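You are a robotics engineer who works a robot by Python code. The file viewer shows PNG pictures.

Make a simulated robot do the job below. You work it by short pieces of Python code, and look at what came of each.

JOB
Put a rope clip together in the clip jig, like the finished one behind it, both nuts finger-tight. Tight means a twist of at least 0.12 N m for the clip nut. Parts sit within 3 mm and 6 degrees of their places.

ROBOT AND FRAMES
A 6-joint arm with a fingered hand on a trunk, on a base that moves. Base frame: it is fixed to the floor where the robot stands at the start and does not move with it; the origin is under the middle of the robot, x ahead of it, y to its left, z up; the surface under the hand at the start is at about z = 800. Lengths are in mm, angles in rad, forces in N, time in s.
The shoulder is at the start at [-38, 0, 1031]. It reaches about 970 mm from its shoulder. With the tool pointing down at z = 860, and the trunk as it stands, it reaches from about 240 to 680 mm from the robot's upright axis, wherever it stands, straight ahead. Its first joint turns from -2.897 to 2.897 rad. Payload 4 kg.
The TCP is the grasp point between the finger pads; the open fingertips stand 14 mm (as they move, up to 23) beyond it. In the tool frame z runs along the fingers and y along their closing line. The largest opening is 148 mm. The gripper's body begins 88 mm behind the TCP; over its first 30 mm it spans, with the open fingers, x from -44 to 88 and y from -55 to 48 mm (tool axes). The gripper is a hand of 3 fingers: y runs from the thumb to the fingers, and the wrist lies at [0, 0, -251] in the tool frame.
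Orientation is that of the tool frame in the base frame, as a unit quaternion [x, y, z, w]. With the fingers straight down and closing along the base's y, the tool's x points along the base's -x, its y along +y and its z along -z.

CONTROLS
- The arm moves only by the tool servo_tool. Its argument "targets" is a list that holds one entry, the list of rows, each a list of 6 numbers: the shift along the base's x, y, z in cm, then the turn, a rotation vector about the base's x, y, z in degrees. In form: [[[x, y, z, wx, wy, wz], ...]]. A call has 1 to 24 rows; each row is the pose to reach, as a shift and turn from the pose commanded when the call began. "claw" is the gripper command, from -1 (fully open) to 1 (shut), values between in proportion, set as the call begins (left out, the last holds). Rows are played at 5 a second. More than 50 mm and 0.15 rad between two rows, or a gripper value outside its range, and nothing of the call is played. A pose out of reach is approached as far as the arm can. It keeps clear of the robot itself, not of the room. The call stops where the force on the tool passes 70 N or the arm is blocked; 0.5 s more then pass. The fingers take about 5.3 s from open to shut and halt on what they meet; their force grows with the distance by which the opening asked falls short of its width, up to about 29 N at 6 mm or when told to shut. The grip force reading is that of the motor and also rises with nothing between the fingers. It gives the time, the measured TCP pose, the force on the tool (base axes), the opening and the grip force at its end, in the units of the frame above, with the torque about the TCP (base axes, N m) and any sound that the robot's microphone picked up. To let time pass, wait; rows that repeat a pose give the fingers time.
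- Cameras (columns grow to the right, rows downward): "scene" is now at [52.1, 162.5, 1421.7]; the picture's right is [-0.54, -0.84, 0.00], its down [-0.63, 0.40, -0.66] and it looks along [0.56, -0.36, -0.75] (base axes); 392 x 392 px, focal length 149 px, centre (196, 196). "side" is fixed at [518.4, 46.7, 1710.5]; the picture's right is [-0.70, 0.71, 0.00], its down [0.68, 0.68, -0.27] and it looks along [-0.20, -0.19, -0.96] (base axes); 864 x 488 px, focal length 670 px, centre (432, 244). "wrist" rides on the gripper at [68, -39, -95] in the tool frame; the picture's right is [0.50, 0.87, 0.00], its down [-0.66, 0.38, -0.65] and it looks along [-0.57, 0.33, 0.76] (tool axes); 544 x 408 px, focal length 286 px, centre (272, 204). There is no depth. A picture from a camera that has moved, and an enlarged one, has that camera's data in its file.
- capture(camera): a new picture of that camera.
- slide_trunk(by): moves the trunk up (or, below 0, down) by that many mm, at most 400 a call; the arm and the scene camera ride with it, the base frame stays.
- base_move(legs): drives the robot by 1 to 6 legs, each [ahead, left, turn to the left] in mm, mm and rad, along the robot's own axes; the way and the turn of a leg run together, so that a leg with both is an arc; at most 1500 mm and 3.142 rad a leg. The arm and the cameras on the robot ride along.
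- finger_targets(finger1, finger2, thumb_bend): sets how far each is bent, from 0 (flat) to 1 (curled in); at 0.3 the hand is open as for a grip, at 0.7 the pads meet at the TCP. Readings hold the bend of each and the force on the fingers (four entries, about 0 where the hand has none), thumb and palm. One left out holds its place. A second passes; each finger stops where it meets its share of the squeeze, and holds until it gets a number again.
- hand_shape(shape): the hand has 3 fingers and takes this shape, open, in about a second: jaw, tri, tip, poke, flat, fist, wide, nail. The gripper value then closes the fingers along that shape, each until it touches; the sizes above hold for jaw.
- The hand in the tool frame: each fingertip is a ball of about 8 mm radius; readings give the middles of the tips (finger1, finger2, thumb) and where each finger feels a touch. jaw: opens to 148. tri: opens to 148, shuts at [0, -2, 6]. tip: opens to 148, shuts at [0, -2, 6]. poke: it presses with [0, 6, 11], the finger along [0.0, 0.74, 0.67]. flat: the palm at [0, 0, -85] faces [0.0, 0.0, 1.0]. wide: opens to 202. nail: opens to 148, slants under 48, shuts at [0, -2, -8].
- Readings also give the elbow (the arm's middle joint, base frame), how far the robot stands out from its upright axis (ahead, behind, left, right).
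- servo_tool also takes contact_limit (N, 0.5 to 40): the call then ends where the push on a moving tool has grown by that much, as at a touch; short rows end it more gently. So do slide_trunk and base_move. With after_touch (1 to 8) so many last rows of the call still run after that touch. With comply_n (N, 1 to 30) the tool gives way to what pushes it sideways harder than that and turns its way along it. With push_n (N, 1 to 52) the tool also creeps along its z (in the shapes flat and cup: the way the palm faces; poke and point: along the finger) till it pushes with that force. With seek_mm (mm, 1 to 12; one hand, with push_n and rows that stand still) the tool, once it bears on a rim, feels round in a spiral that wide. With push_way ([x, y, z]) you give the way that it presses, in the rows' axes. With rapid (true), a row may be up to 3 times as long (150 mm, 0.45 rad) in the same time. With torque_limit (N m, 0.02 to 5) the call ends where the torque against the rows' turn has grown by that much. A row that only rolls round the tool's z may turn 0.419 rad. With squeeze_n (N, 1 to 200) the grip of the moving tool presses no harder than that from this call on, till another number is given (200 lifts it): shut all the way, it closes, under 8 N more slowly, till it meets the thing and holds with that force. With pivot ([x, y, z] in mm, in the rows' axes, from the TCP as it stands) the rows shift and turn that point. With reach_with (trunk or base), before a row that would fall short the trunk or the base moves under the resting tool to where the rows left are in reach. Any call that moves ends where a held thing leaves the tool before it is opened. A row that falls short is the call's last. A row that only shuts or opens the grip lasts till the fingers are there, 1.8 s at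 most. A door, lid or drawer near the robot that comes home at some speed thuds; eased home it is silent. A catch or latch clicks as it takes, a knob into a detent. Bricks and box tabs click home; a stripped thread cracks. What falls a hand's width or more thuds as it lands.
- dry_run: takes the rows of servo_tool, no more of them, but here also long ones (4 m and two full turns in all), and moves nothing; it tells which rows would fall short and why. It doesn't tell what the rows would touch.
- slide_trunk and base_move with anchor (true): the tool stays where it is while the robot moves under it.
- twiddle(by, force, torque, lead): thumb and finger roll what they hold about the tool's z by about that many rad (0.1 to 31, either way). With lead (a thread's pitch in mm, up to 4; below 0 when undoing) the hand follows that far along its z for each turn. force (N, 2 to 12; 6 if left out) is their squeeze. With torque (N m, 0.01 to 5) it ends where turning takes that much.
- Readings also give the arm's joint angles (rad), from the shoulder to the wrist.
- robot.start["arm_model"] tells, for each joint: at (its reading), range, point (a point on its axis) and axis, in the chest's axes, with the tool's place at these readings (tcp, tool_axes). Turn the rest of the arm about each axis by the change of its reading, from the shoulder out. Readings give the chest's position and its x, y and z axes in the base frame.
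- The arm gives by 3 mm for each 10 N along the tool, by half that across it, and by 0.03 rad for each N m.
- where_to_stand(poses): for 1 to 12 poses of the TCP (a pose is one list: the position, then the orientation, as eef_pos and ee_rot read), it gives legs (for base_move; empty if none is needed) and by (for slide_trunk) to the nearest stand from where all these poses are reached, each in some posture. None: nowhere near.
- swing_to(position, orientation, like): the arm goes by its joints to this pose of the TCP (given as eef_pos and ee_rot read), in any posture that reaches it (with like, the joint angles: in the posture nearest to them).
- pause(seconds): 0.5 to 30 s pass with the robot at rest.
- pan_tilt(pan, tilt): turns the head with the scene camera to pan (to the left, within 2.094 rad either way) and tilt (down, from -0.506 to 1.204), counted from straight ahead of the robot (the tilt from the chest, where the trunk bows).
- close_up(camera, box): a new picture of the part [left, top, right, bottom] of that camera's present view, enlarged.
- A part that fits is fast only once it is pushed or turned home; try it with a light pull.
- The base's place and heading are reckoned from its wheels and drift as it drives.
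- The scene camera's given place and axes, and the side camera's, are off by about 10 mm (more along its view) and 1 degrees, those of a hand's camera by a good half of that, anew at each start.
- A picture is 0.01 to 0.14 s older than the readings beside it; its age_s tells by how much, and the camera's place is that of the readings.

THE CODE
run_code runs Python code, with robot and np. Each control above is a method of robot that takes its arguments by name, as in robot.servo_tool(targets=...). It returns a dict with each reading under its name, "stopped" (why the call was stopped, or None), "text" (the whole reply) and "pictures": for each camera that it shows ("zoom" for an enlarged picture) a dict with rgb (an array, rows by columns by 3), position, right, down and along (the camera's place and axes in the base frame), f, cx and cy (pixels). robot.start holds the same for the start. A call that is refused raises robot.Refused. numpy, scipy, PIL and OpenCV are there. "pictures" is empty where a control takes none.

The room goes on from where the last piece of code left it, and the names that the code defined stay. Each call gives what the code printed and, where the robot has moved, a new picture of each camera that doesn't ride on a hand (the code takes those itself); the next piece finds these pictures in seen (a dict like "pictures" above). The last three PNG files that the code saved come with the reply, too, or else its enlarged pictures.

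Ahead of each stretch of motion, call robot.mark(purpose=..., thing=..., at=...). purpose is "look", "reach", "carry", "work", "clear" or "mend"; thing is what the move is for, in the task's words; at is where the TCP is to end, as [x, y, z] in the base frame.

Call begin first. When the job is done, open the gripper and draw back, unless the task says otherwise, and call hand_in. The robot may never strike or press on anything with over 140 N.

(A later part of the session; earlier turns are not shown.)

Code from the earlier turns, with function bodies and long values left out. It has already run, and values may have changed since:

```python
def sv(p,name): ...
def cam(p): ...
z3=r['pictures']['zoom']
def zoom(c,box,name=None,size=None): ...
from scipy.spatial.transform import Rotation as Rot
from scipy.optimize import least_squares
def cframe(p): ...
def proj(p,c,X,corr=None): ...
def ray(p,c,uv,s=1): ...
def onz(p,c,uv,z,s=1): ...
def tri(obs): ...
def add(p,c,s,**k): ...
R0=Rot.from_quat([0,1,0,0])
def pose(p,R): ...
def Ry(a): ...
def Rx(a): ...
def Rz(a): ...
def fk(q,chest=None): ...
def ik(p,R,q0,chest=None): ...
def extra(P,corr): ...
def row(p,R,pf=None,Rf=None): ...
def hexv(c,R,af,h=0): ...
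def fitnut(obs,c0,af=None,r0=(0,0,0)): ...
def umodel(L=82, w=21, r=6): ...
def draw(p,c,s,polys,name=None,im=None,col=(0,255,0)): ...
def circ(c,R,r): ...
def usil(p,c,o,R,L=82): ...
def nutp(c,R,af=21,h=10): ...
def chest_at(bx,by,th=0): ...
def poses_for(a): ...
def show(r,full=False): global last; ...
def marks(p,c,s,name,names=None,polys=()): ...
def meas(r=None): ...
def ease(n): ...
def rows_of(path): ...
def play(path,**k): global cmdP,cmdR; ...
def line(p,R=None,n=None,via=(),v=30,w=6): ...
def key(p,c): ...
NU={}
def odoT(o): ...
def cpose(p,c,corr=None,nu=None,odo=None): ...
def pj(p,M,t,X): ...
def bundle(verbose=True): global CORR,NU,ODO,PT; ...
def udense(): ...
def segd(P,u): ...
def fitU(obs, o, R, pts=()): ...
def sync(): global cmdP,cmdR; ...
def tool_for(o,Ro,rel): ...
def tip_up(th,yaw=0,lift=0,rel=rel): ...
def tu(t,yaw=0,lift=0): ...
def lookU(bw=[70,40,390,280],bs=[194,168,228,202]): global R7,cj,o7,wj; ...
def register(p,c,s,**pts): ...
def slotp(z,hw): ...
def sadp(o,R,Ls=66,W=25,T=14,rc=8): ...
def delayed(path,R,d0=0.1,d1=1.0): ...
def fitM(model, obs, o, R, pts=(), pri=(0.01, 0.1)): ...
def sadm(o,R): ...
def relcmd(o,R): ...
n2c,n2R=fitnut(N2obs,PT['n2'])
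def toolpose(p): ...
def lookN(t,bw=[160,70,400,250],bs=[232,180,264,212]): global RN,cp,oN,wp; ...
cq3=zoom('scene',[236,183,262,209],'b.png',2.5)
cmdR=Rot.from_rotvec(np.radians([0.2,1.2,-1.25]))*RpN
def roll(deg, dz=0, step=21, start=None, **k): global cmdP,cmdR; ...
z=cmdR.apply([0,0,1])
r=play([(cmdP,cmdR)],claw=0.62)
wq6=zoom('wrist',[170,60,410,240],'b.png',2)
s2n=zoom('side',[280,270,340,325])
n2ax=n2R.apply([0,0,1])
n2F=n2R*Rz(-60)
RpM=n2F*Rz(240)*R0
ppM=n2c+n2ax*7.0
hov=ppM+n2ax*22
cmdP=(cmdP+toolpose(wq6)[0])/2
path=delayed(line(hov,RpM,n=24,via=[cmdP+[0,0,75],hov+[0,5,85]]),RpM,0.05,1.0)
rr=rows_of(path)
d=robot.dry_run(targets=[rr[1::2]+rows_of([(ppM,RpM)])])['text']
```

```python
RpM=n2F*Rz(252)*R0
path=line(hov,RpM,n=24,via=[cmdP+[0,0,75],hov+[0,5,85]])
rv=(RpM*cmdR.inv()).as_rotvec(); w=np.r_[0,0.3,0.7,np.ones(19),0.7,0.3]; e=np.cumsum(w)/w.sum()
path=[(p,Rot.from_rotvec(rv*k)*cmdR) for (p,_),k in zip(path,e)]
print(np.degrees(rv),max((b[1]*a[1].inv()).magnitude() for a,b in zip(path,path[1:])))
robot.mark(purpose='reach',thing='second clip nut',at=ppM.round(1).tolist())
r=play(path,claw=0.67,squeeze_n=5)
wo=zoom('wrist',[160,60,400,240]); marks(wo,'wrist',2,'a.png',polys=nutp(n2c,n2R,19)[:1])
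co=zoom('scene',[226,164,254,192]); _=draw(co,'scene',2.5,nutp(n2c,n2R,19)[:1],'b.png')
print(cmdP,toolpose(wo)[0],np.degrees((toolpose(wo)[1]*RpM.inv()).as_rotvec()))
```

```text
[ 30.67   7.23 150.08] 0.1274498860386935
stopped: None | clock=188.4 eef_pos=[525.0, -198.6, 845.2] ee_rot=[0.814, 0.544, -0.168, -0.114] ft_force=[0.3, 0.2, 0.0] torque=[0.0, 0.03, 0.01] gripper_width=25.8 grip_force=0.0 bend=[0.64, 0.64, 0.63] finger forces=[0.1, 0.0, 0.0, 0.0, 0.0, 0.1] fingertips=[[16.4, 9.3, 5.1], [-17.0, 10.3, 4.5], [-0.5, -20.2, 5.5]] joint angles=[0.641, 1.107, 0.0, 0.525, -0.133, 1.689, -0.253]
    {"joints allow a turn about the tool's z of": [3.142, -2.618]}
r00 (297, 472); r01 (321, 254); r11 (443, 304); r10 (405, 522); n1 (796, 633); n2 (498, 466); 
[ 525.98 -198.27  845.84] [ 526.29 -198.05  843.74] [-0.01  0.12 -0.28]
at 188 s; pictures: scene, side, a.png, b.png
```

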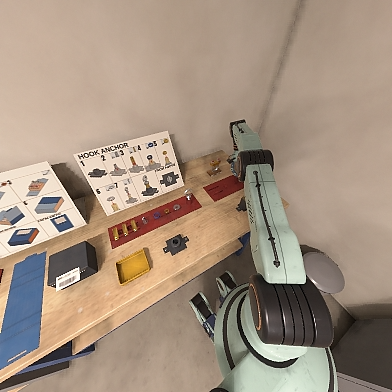

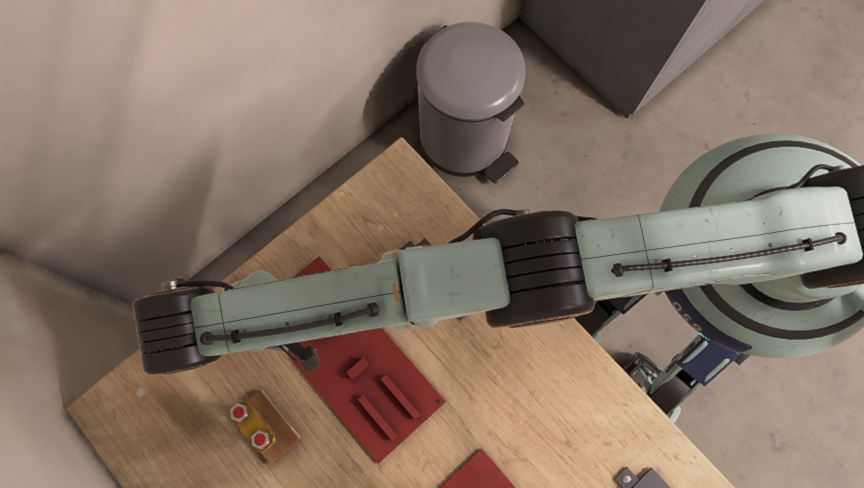

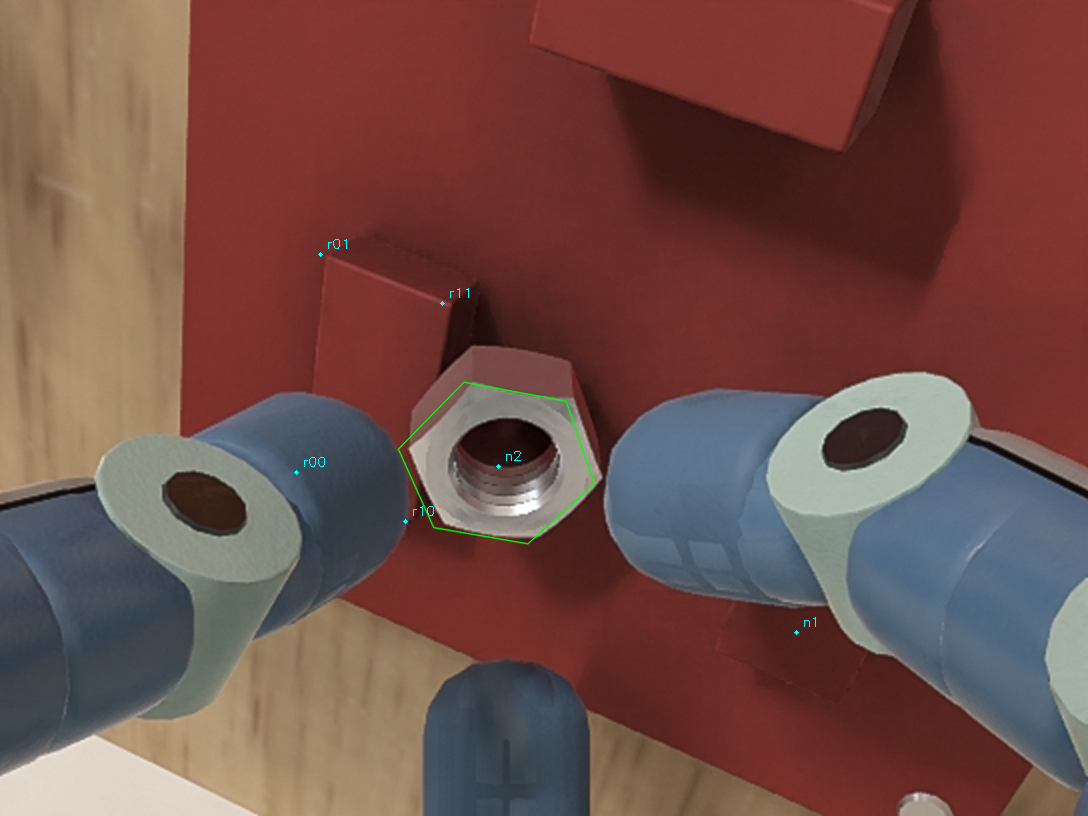

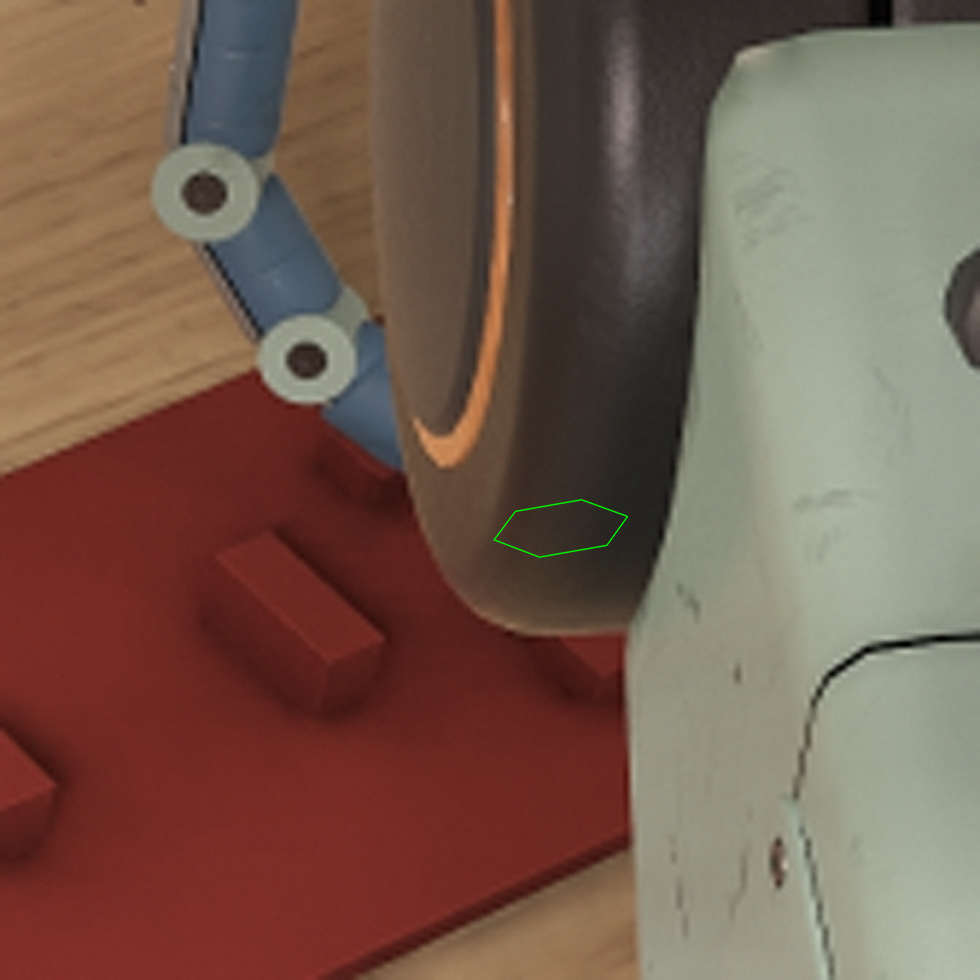

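```python
PT['n2']=n2c.copy()
def regtool(p):
    M,t=cpose(p,'wrist'); M0,t0_=cpose(p,'wrist',nu={}); Pt,Rt=toolpose(p); return t+M@M0.T@(Pt-t0_)
register(wo,'wrist',2,r01=(328,257),r11=(450,305),n2=(504.5,465),sB=(924,820))
cmdP=regtool(wo); print(cmdP,meas()[0])
r=play([(n2c+n2ax*h,RpM) for h in (26,21,16,12,9.5,8,7,6.2,5.5,5)],contact_limit=2)
wo=zoom('wrist',[190,110,350,230]); marks(wo,'wrist',2,'a.png',polys=nutp(n2c,n2R,19)[:1]); print(toolpose(wo)[0],RpM.inv().apply(n2c-toolpose(wo)[0]),RpM.inv().apply(n2c-meas()[0]))
```

```text
wrist shift [-0.45  0.04 -0.61] [-0.01 -0.06 -0.06] rms 0.15
[ 525.93 -197.77  844.45] [ 525.  -198.6  845.2]
stopped: stopped in row 10: the force on the tool changed by as much as was asked; the commanded pose now lies on the row's line, as far along as the tool got | clock=191.2 eef_pos=[515.1, -198.4, 825.6] ee_rot=[0.814, 0.544, -0.169, -0.113] ft_force=[-0.3, 0.0, 1.9] torque=[0.03, 0.01, -0.02] gripper_width=25.1 grip_force=0.0 bend=[0.64, 0.64, 0.63] finger forces=[1.4, 0.1, 0.0, 0.1, 0.1, 0.0] fingertips=[[16.9, 8.7, 5.2], [-17.0, 10.3, 4.5], [-0.5, -20.2, 5.5]] joint angles=[0.646, 1.073, 0.0, 0.651, -0.131, 1.597, -0.244]
    {'touch': [[13.2, 12.3, 15.0], None, None], "joints allow a turn about the tool's z of": [3.142, -2.618], 'stopped in row 10': "the force on the tool changed by as much as was asked; the commanded pose now lies on the row's line, as far along as the tool got"}
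r00 (220, 532); r01 (257, 192); r11 (461, 278); r10 (400, 617); n2 (553, 548); 
[ 517.12 -197.01  825.13] [-1.09  0.43  6.48] [0.96 1.8  6.11]
at 191 s; pictures: scene, side, a.png
```

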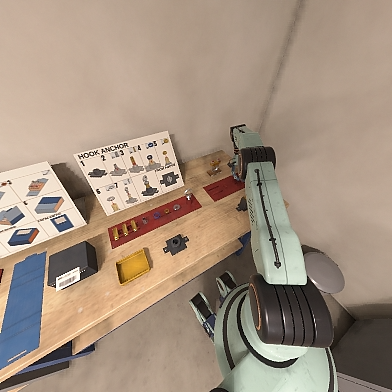

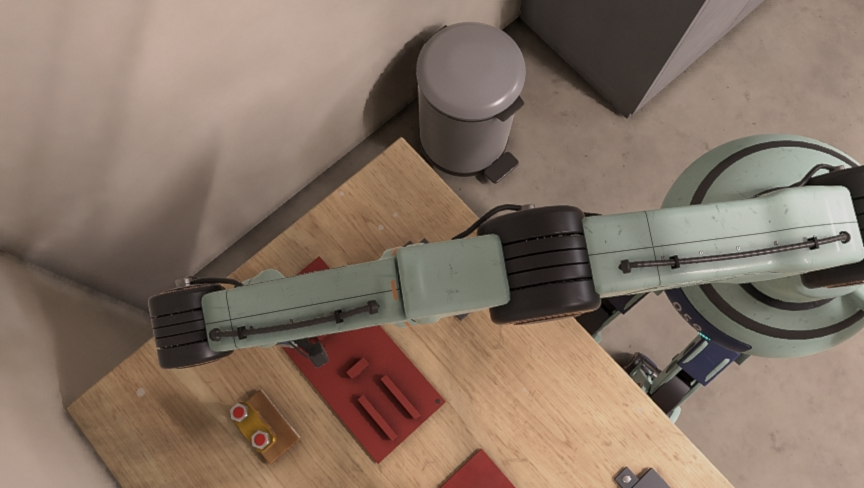

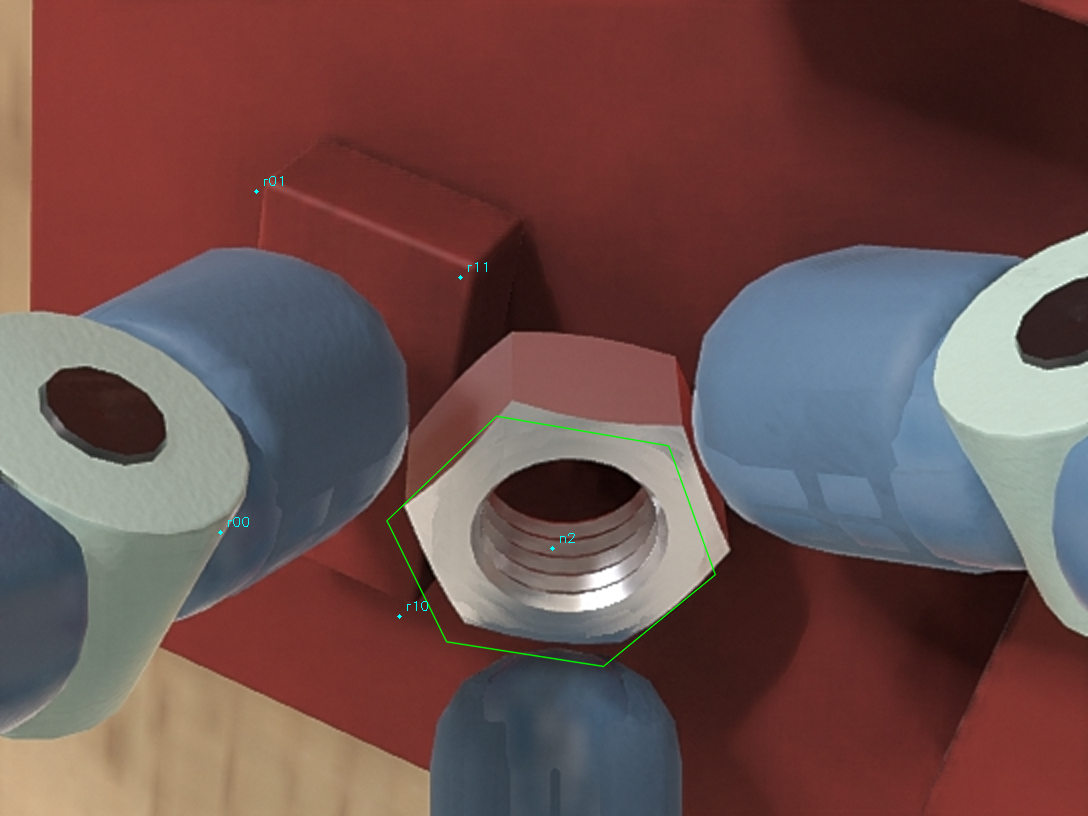

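```python
p0=cmdP.copy()
r=play([(p0-n2ax*h+np.array([0.4,0,0])*h,cmdR) for h in (0.6,1.1,1.3,1.3,1.3)],claw=1,squeeze_n=5)
wo2=zoom('wrist',[190,110,350,230],'a.png',2)
```

```text
stopped: None | clock=192.9 eef_pos=[516.7, -198.3, 825.6] ee_rot=[0.814, 0.544, -0.169, -0.113] ft_force=[0.4, 0.3, 1.5] torque=[-0.01, 0.02, 0.03] gripper_width=14.4 grip_force=5.3 bend=[0.66, 0.65, 0.66] finger forces=[5.3, 4.9, 0.0, 0.0, 4.5, 0.0] fingertips=[[12.9, 7.0, 6.1], [-13.7, 8.1, 6.3], [-0.8, -15.4, 6.4]] joint angles=[0.644, 1.075, 0.0, 0.649, -0.131, 1.597, -0.244]
    {'mean force': [0.33, -0.17, 2.0], 'touch': [[8.5, 4.4, 6.8], [-8.7, 5.7, 7.3], [-1.5, -9.0, 5.7]], "joints allow a turn about the tool's z of": [3.142, -2.618]}
at 193 s; pictures: scene, side, a.png
```

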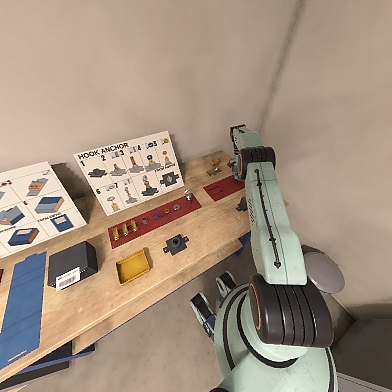

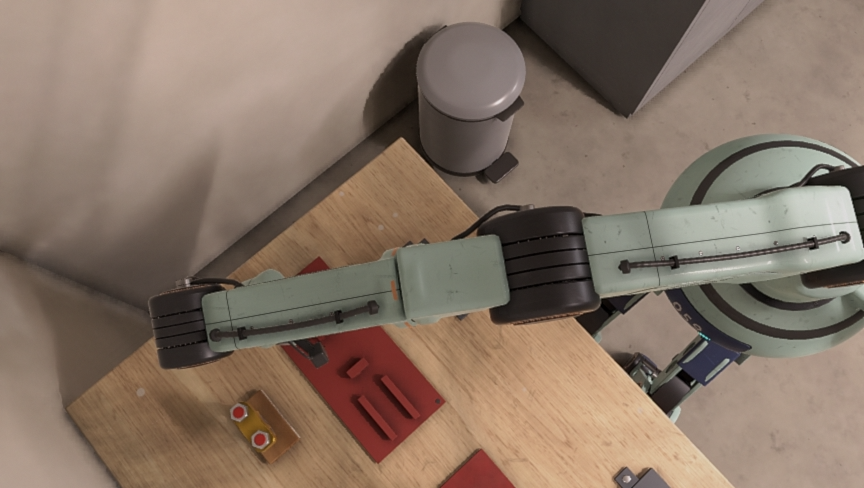

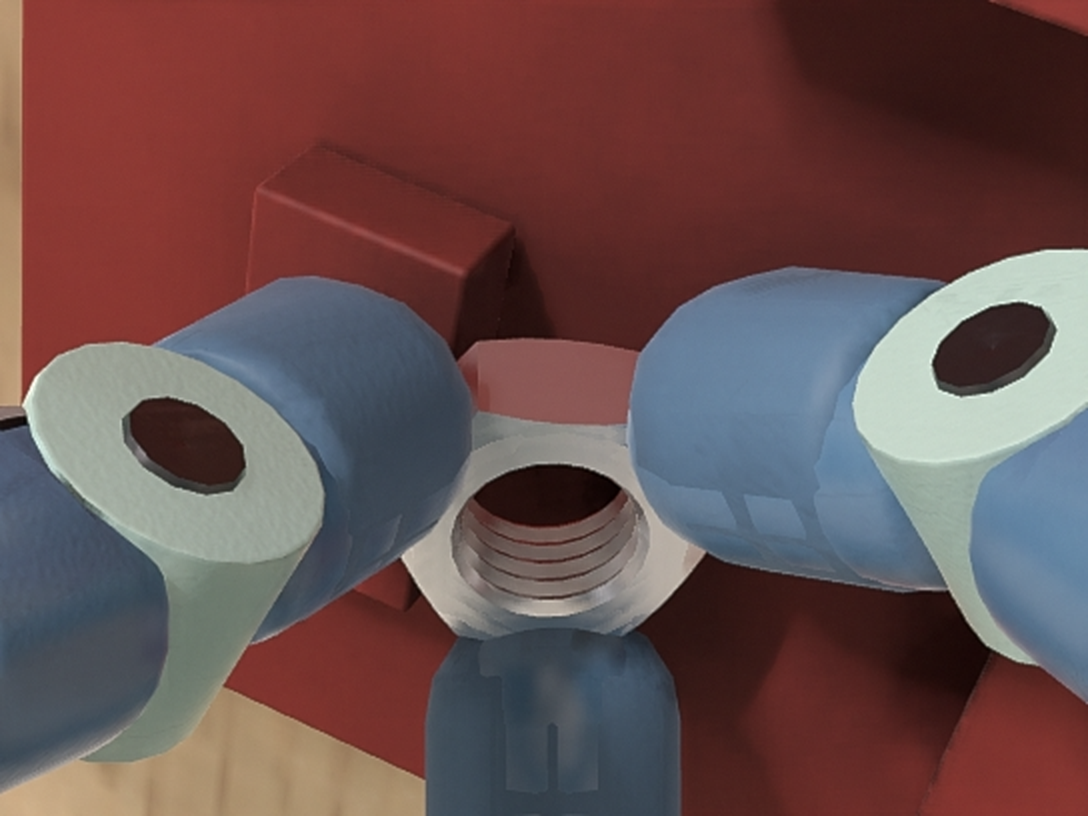

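```python
register(wq6,'wrist',2,a00=(1041,108),p11=(246,256))
tA3=onz(wq6,'wrist',(795,283),893.3,2); print(tA3,tri([(wq6,'wrist',2,(795,283)),(cq3,'scene',2.5,(728,320))]))
RpA=Rz(356.5)*R0; relN=(np.array([-0.4,0,6.3]),RpA.inv()*Rz(-3.5))
ph=tA3+[0,0,15]-RpA.apply(relN[0])
cmdP=(meas()[0]+toolpose(wo2)[0])/2-[0,0,0.6]; cmdR=meas()[1]
path=line(ph,RpA,n=22,via=[cmdP+[12,0,90],ph+[35,-15,40]])
rv=(RpA*cmdR.inv()).as_rotvec(); w=np.r_[0,0,0.3,0.7,np.ones(15),0.7,0.3,0]; e=np.cumsum(w)/w.sum()
path=[(p,Rot.from_rotvec(rv*k)*cmdR) for (p,_),k in zip(path,e)]
print(np.degrees(rv),max((b[1]*a[1].inv()).magnitude() for a,b in zip(path,path[1:])))
robot.mark(purpose='carry',thing='second clip nut',at=(ph-[0,0,6]).round(1).tolist())
r=play(path)
lookN(tA3,bs=[234,178,266,210])
```

```text
wrist shift [0.33 0.41 0.  ] [-0.08  0.06  0.08] rms 0.06
[ 368.33 -116.3   893.3 ] (array([ 368.75, -116.27,  893.76]), [0.23, 0.23])
[ 22.27 -15.89 107.25] 0.1136400054245748
stopped: None | clock=197.7 eef_pos=[367.1, -117.1, 912.7] ee_rot=[0.03, 1.0, -0.002, -0.002] ft_force=[0.3, -0.4, -0.6] torque=[0.0, 0.02, -0.01] gripper_width=15.3 grip_force=4.9 bend=[0.66, 0.65, 0.66] finger forces=[4.7, 4.4, 0.0, 0.0, 4.9, 0.0] fingertips=[[12.9, 7.0, 6.1], [-13.7, 8.1, 6.3], [-0.8, -15.4, 6.4]] joint angles=[0.855, 0.271, 0.0, 1.888, 0.176, 0.869, -2.475]
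    {'touch': [[8.7, 3.6, 7.1], [-9.1, 5.9, 6.9], [-0.4, -9.5, 6.0]], "joints allow a turn about the tool's z of": [5.411, -0.524]}
tool [ 366.95 -119.81  912.3 ] nut-leg [-1.04 -3.58 12.69]
h1 (94, 810); a00 (447, 158); a01 (551, 216); a11 (406, 446); a10 (311, 402); b00 (936, 434); b01 (1012, 478); b11 (837, 652); b10 (765, 619); js1 (310, 52); js2 (906, 391); t01 (987, 353); t11 (900, 448); p01 (948, 242); p11 (766, 458); p10 (324, 229); t10 (230, 80); w00 (554, 158); w10 (422, 367); w01 (894, 353); 
a00 (783, 544); b01 (388, 749); b11 (232, 597); js2 (148, 939); t11 (56, 928); p11 (110, 811);
at 198 s; pictures: scene, side, a.png, b.png
```

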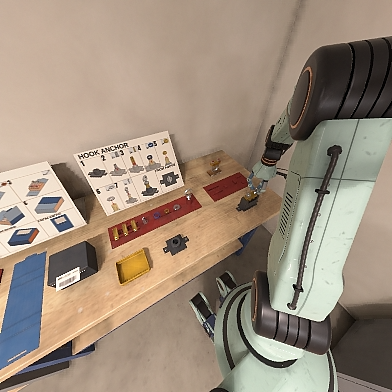

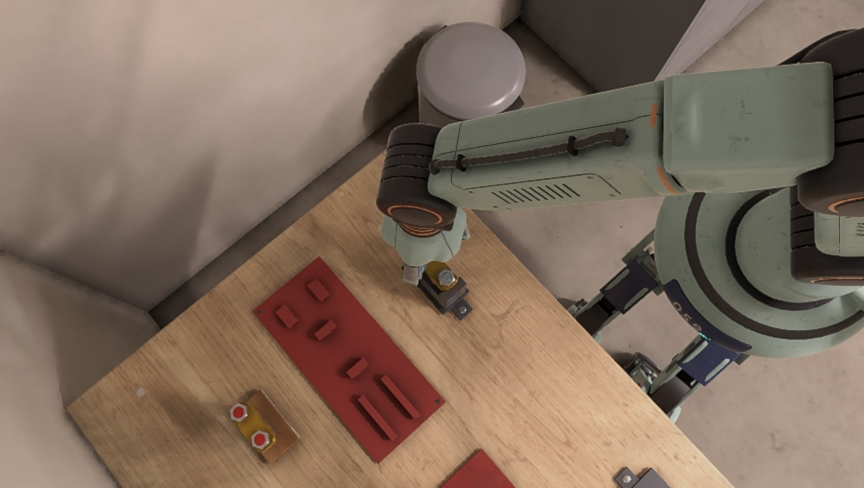

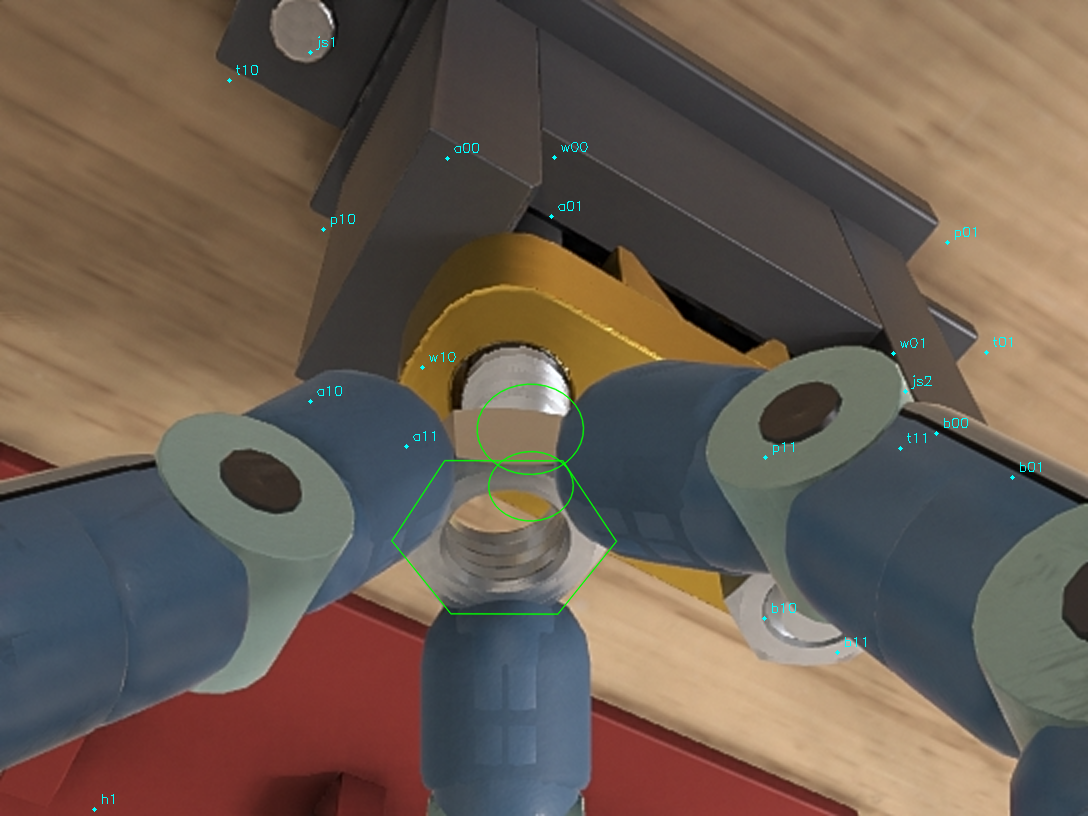

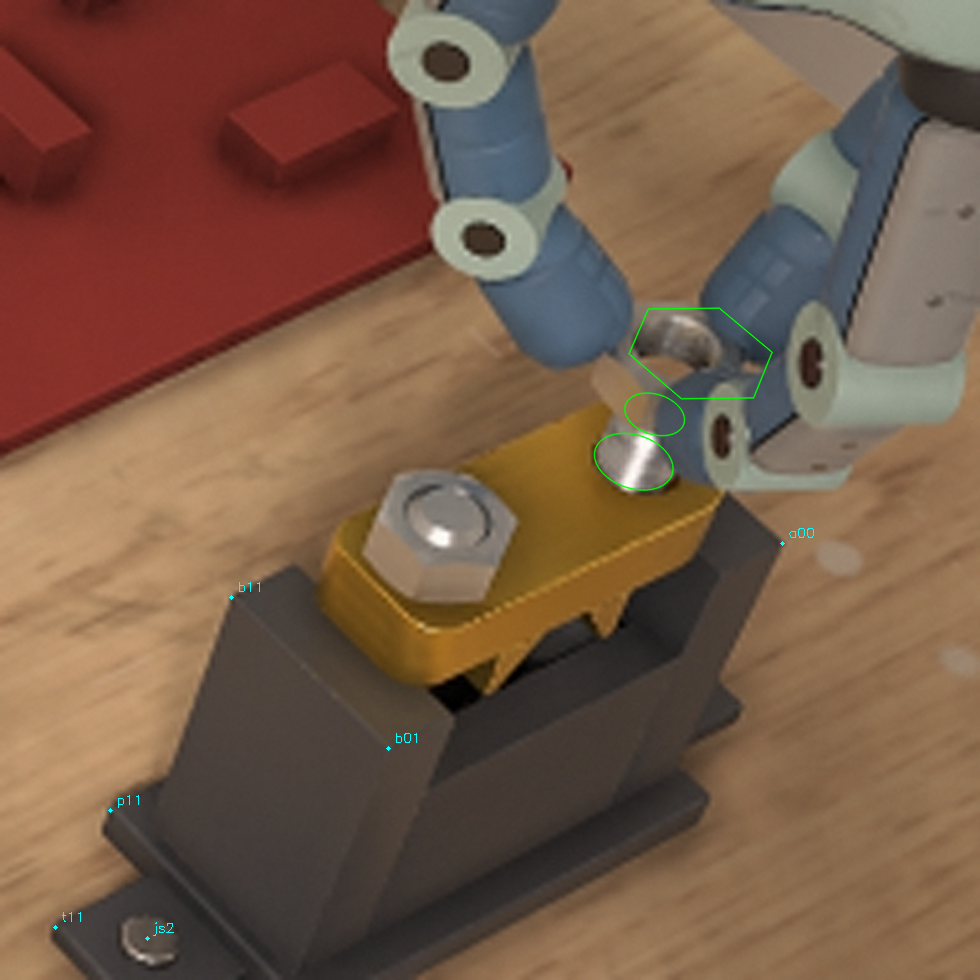

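```python
lookN(tA3,bs=[234,178,266,210]); print(wp['age_s'],cp['age_s'])
```

```text
tool [ 366.95 -119.81  912.3 ] nut-leg [-1.04 -3.58 12.69]
h1 (94, 810); a00 (447, 158); a01 (551, 216); a11 (406, 446); a10 (311, 402); b00 (936, 434); b01 (1012, 478); b11 (837, 652); b10 (765, 619); js1 (310, 52); js2 (906, 391); t01 (987, 353); t11 (900, 448); p01 (948, 242); p11 (766, 458); p10 (324, 229); t10 (230, 80); w00 (554, 158); w10 (422, 367); w01 (894, 353); 
a00 (783, 544); b01 (388, 749); b11 (232, 597); js2 (148, 939); t11 (56, 928); p11 (110, 811); 
0.034 0.028
at 198 s; pictures: a.png, b.png
```

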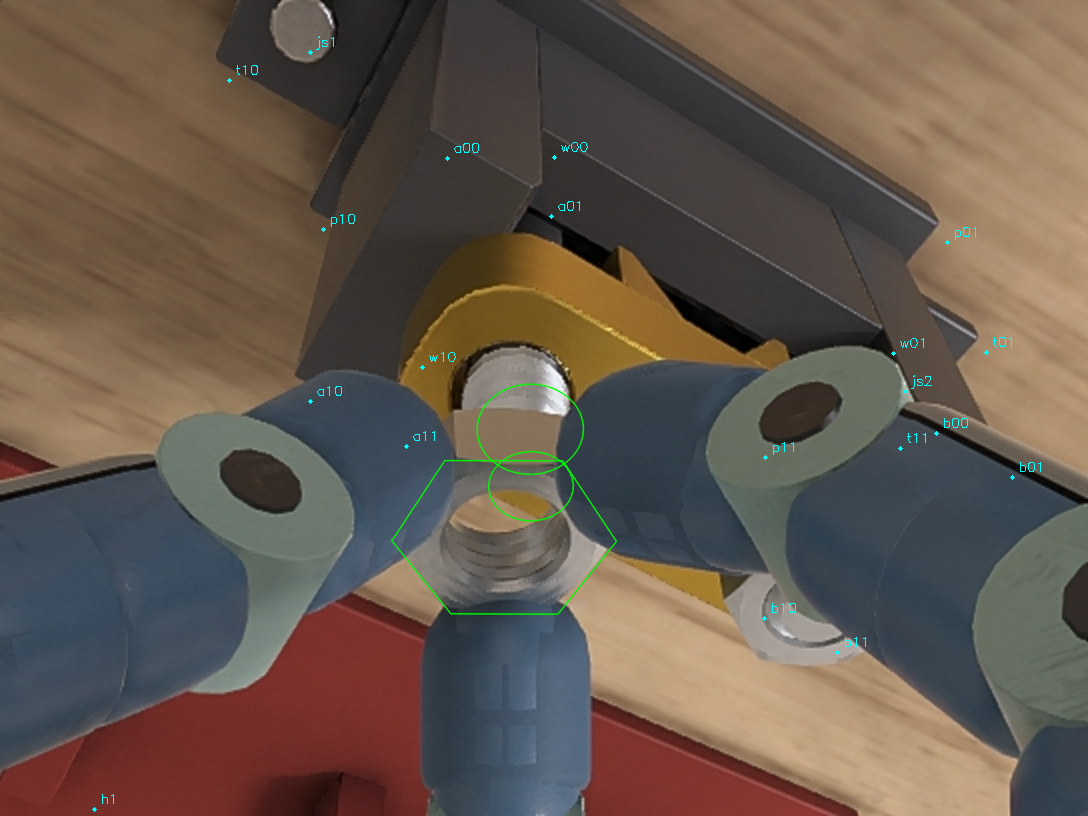

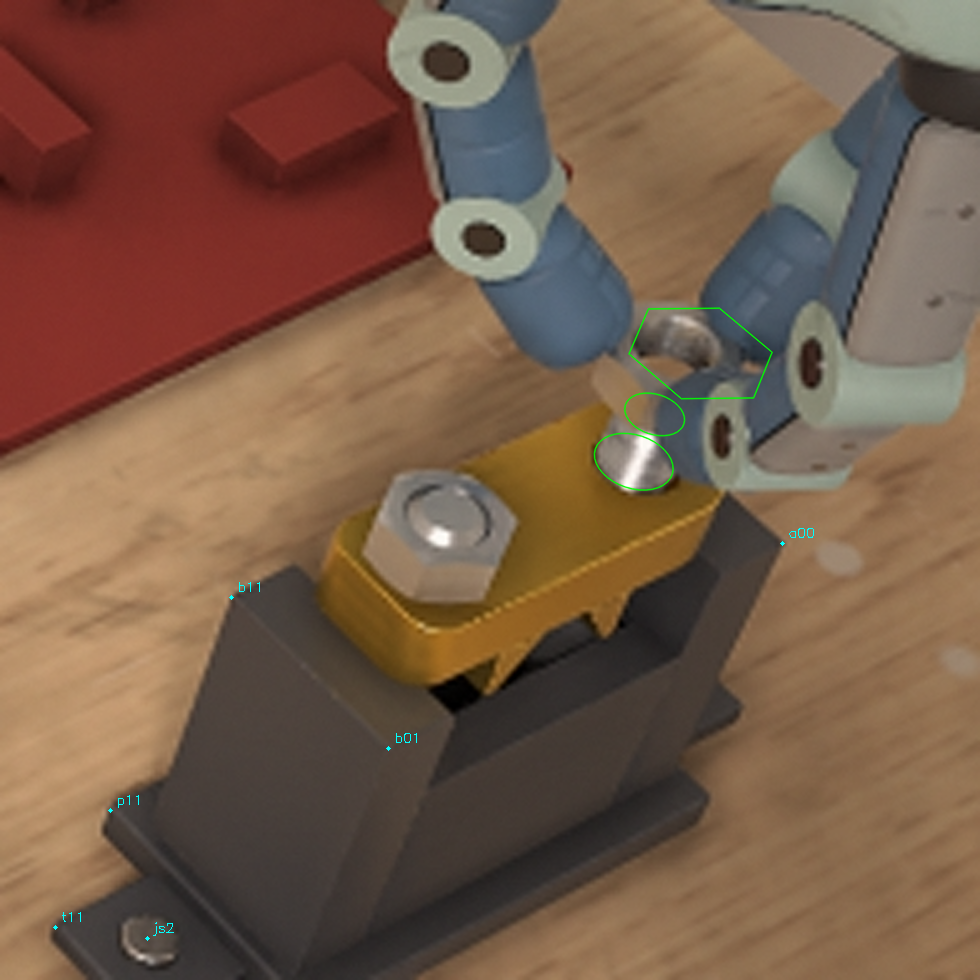

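```python
def register(p,c,s,sig=2.5,**pts):
    k=key(p,c); X=np.array([PT[n] for n in pts]); uv=np.array(list(pts.values()))/s
    dist=np.linalg.norm(X-np.array(p['position']),axis=1)
    def res(x):
        return np.r_[((pj(p,*cpose(p,c,nu={k:x}),X)-uv)*(dist/p['f'])[:,None]/0.35).ravel(),x/np.array([sig]*3+[.004]*3)]
    S=least_squares(res,np.zeros(6),loss='soft_l1',f_scale=2); NU[k]=S.x
    print(c,'shift',S.x[:3],np.degrees(S.x[3:]),'rms',(np.sqrt(np.mean(S.fun[:-6]**2))*.35).round(2))
register(wp,'wrist',2,a00=(432,129),a01=(534,187),a10=(297,374),js1=(303,29),t10=(217,56),p10=(311,205),p01=(937,221),t01=(977,335))
register(cp,'scene',2.5,sig=1,a00=(781,544),b11=(235,597),b00=(454,717),js2=(148,939),t11=(53,930),p11=(109,813),t00=(741,704))
nc,e=tri([(wp,'wrist',2,(505,544)),(cp,'scene',2.5,(677,342))]); lg,e2=tri([(wp,'wrist',2,(517,392)),(cp,'scene',2.5,(636,461))])
print('tool',regtool(wp),'nut',nc,e,'leg',lg,e2,onz(wp,'wrist',(517,392),882.3,2),tA3)
```

```text
wrist shift [ 1.69  2.87 -0.01] [-0.15  0.05 -0.13] rms 0.26
scene shift [-0.15 -0.12  0.24] [0.02 0.05 0.15] rms 0.26
tool [ 368.33 -117.11  914.37] nut [ 369.66 -116.81  907.75] [0.39, 0.39] leg [ 367.69 -116.58  882.28] [0.5, 0.5] [ 367.11 -116.61  882.3 ] [ 368.33 -116.3   893.3 ]
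at 198 s; pictures: none, as the robot has not moved
```

```python
cmdP=regtool(wp); p0=cmdP+[-1.1,0.5,0]
r=play([(p0-[0,0,z],cmdR) for z in (1,2.5,4,5,6,7,8,9)],contact_limit=2.5)
cmdR=RpA
wr0=zoom('wrist',[200,100,344,208],'a.png',2)
cr0=zoom('scene',[240,180,266,206],'b.png',2.5)
```

```text
stopped: stopped in row 8: the force on the tool changed by as much as was asked; the commanded pose now lies on the row's line, as far along as the tool got | clock=199.9 eef_pos=[366.6, -118.8, 908.5] ee_rot=[0.03, 1.0, -0.001, -0.002] ft_force=[0.0, 0.1, 1.6] torque=[0.02, -0.03, 0.02] gripper_width=15.9 grip_force=5.3 bend=[0.67, 0.65, 0.66] finger forces=[5.2, 5.1, 0.1, 0.0, 4.9, 0.0] fingertips=[[12.3, 6.9, 4.0], [-14.5, 7.0, 6.4], [-0.8, -15.4, 6.4]] joint angles=[0.855, 0.278, 0.0, 1.895, 0.18, 0.857, -2.478]
    {'touch': [[8.6, 4.3, 5.9], [-8.9, 5.8, 5.9], [-0.9, -9.0, 7.0]], "joints allow a turn about the tool's z of": [5.411, -0.524], 'stopped in row 8': "the force on the tool changed by as much as was asked; the commanded pose now lies on the row's line, as far along as the tool got"}
at 200 s; pictures: scene, side, a.png, b.png
```

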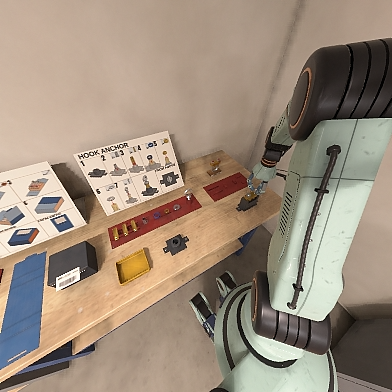

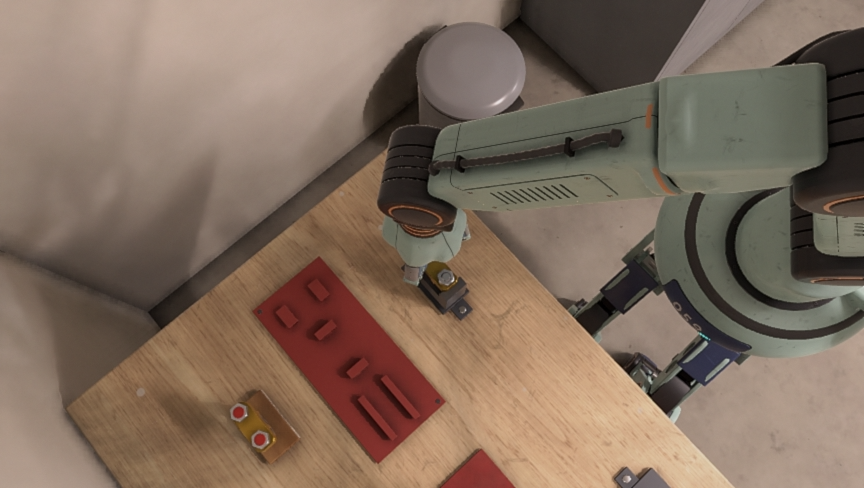

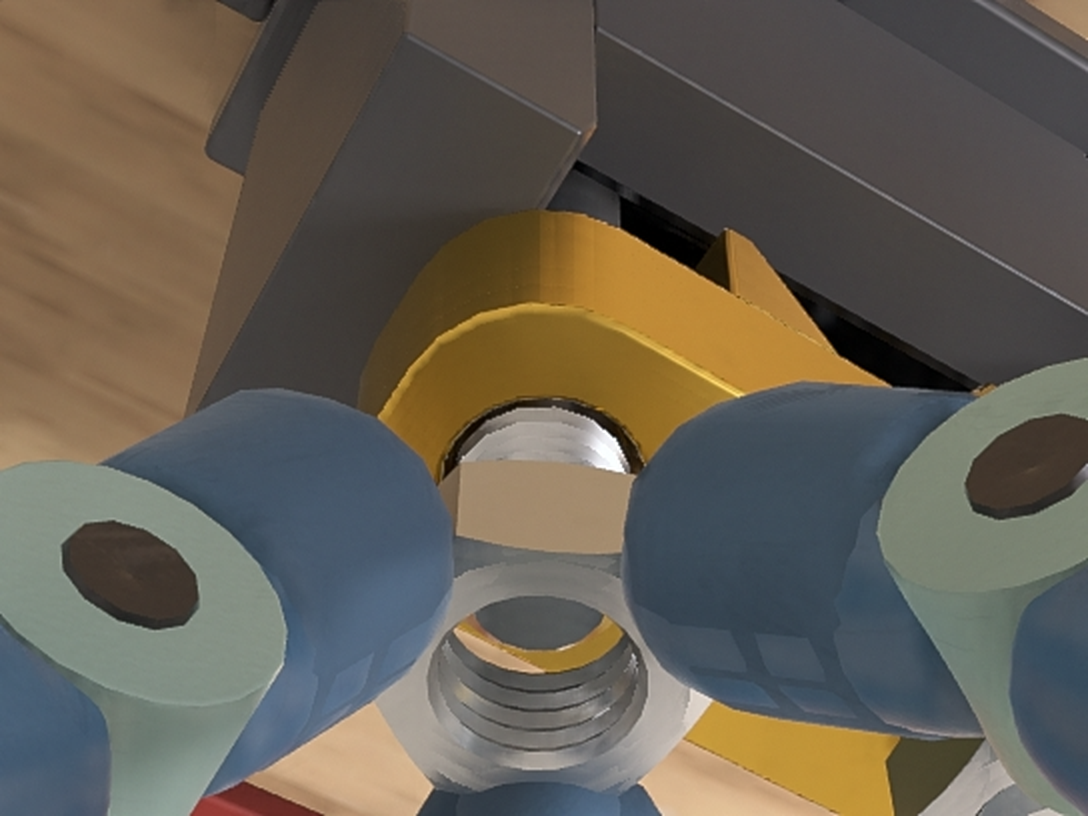

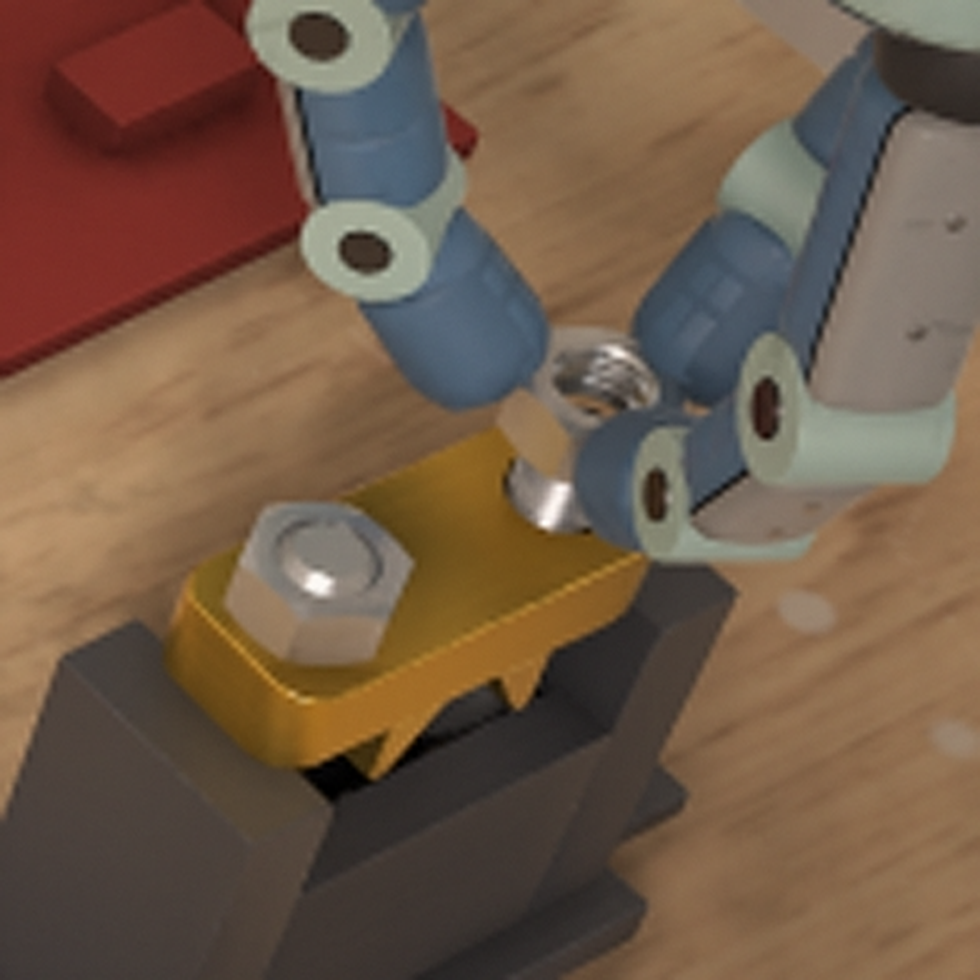

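```python
robot.mark(purpose='work',thing='second clip nut',at=[367.5,-116.5,898])
cmdP=np.array([367.3,-116.6,908.7])
r=roll(300,dz=-1.6,step=16,torque_limit=0.15)
wr1=zoom('wrist',[200,100,344,208],'a.png',2)
cr1=zoom('scene',[240,180,266,206],'b.png',2.5)
```

```text
stopped: None | clock=204.2 eef_pos=[367.7, -116.5, 906.3] ee_rot=[-0.472, 0.882, -0.001, -0.002] ft_force=[0.1, -1.6, 3.4] torque=[0.0, 0.04, 0.03] gripper_width=15.0 grip_force=4.6 bend=[0.66, 0.65, 0.66] finger forces=[4.9, 4.8, 0.0, 0.0, 5.3, 0.0] fingertips=[[12.6, 7.4, 6.2], [-14.1, 8.1, 6.4], [0.0, -14.8, 5.2]] joint angles=[0.853, 0.276, 0.0, 1.901, 0.182, 0.848, 2.759]
    {'touch': [[7.8, 3.8, 6.0], [-9.7, 5.0, 6.6], [0.0, -8.8, 5.9]], "joints allow a turn about the tool's z of": [0.175, -5.76]}
at 204 s; pictures: scene, side, a.png, b.png
```

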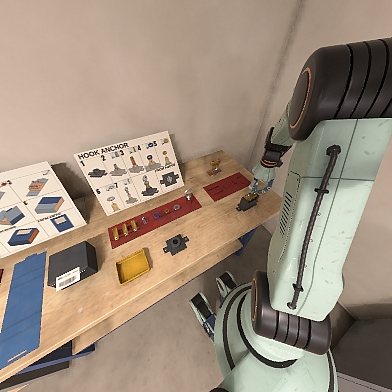

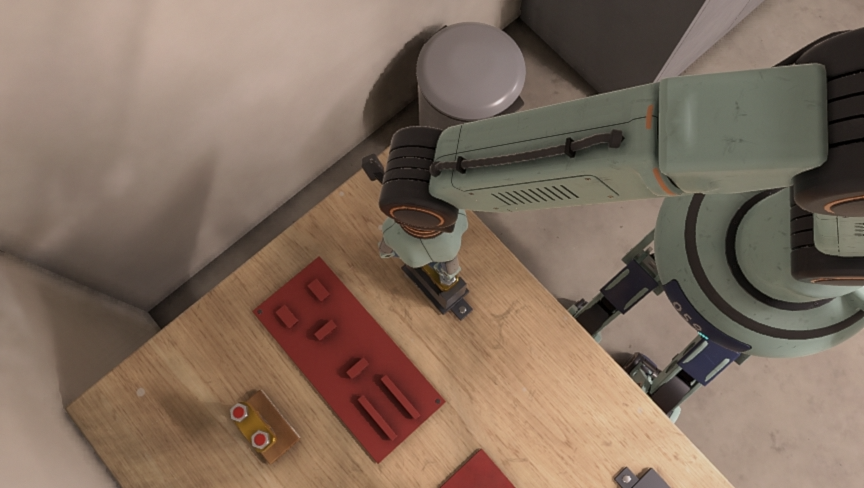

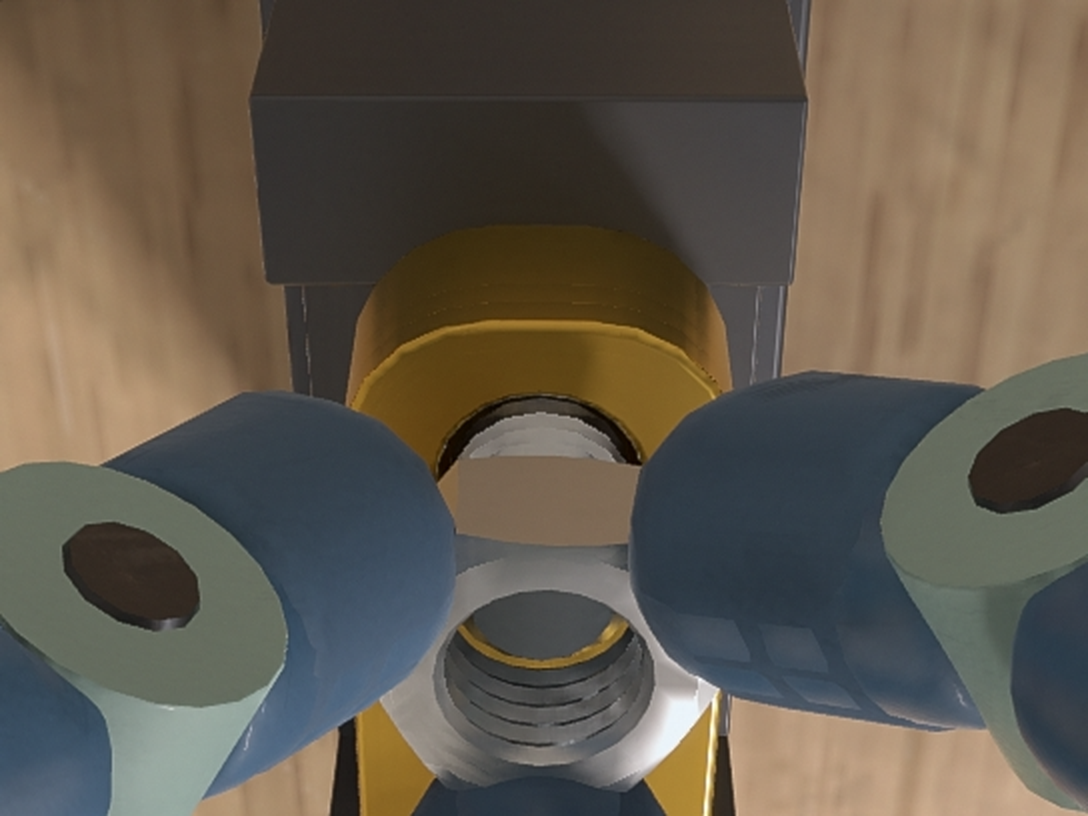

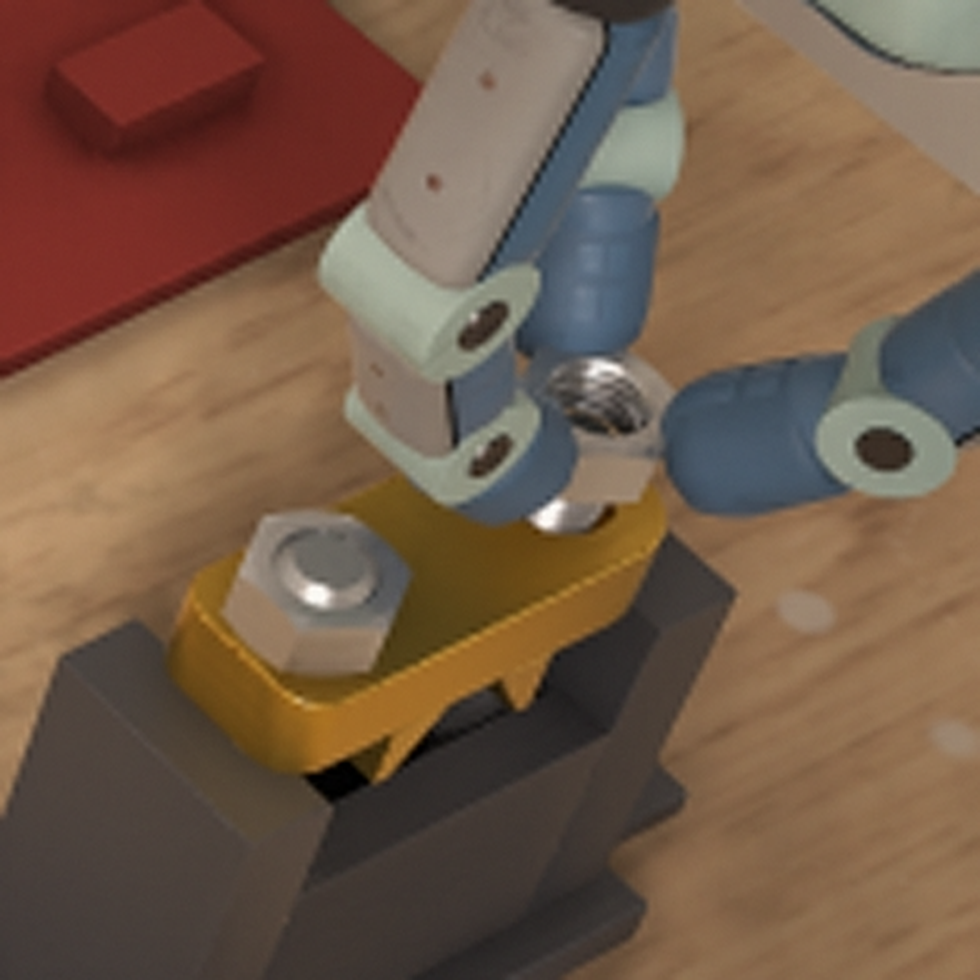

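```python
def stroke(deg,dz,step,**k):
    global cmdP,cmdR,last
    n=int(np.ceil(abs(deg)/step))+1; w=np.r_[0,0.5,np.ones(n-2),0.5]; e=np.cumsum(w)/w.sum(); z=cmdR.apply([0,0,1])
    r=robot.servo_tool(targets=[[list(map(float,np.r_[0,0,dz*t/10,z*deg*t])) for t in e]],**k); last=r
    print(deg,r['stopped'],r['clock'],r['eef_pos'],r['ft_force'],r['torque'],r['gripper_width'],r['finger forces'],r['joint angles'][-1])
    if r['stopped']: sync()
    else: cmdP=cmdP+[0,0,dz]; cmdR=Rot.from_rotvec(z*np.radians(deg))*cmdR
    return r
cmdP[2]=906.4
for i in range(4):
    r=stroke(-300,-1.8 if i==0 else 0,21,claw=0.62)
    if r['stopped']: break
    r=stroke(300,-1.46,20,claw=1,squeeze_n=8,torque_limit=0.15)
    if r['stopped'] or abs(r['ft_force'][2])>5.5 or not 10<r['gripper_width']<20: break
wr2=zoom('wrist',[200,100,344,208],'a.png',2)
cr2=zoom('scene',[240,180,266,206],'b.png',2.5)
```

```text
-300 None 208.7 [368.4, -117.9, 905.1] [-0.4, -0.3, -0.9] [-0.01, 0.0, -0.02] 28.8 [0.0, 0.1, 0.0, 0.0, 0.1, 0.0] -2.485
300 None 213.1 [366.0, -117.5, 902.5] [0.1, 0.1, 0.2] [0.01, -0.03, 0.01] 13.9 [7.1, 7.6, 0.0, 0.0, 7.6, 0.0] 2.745
-300 None 217.5 [367.3, -116.5, 902.7] [0.0, 0.1, 0.4] [0.01, 0.0, -0.03] 27.6 [0.1, 0.0, 0.0, 0.0, 0.1, 0.0] -2.492
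300 None 221.9 [367.1, -115.7, 901.9] [0.1, 0.4, 0.8] [0.0, 0.0, 0.02] 15.4 [6.3, 7.0, 0.0, 0.0, 6.3, 0.1] 2.752
-300 None 226.4 [366.6, -115.4, 901.9] [0.1, 0.4, 0.2] [0.01, 0.0, -0.01] 28.6 [0.0, 0.1, 0.0, 0.0, 0.0, 0.0] -2.492
300 None 230.8 [366.5, -117.7, 899.4] [0.0, -0.2, 0.4] [-0.02, 0.0, 0.03] 17.2 [5.3, 6.1, 0.0, 0.0, 5.4, 0.0] 2.751
-300 None 235.3 [366.8, -118.1, 899.5] [-0.8, 0.4, 0.1] [-0.01, -0.02, -0.01] 29.1 [0.0, 0.1, 0.0, 0.0, 0.0, 0.1] -2.491
300 None 240.0 [367.2, -115.5, 898.4] [0.2, 0.9, 0.0] [0.02, -0.02, 0.04] 16.1 [5.3, 6.4, 0.0, 0.0, 5.7, 0.0] 2.747
at 240 s; pictures: scene, side, a.png, b.png
```

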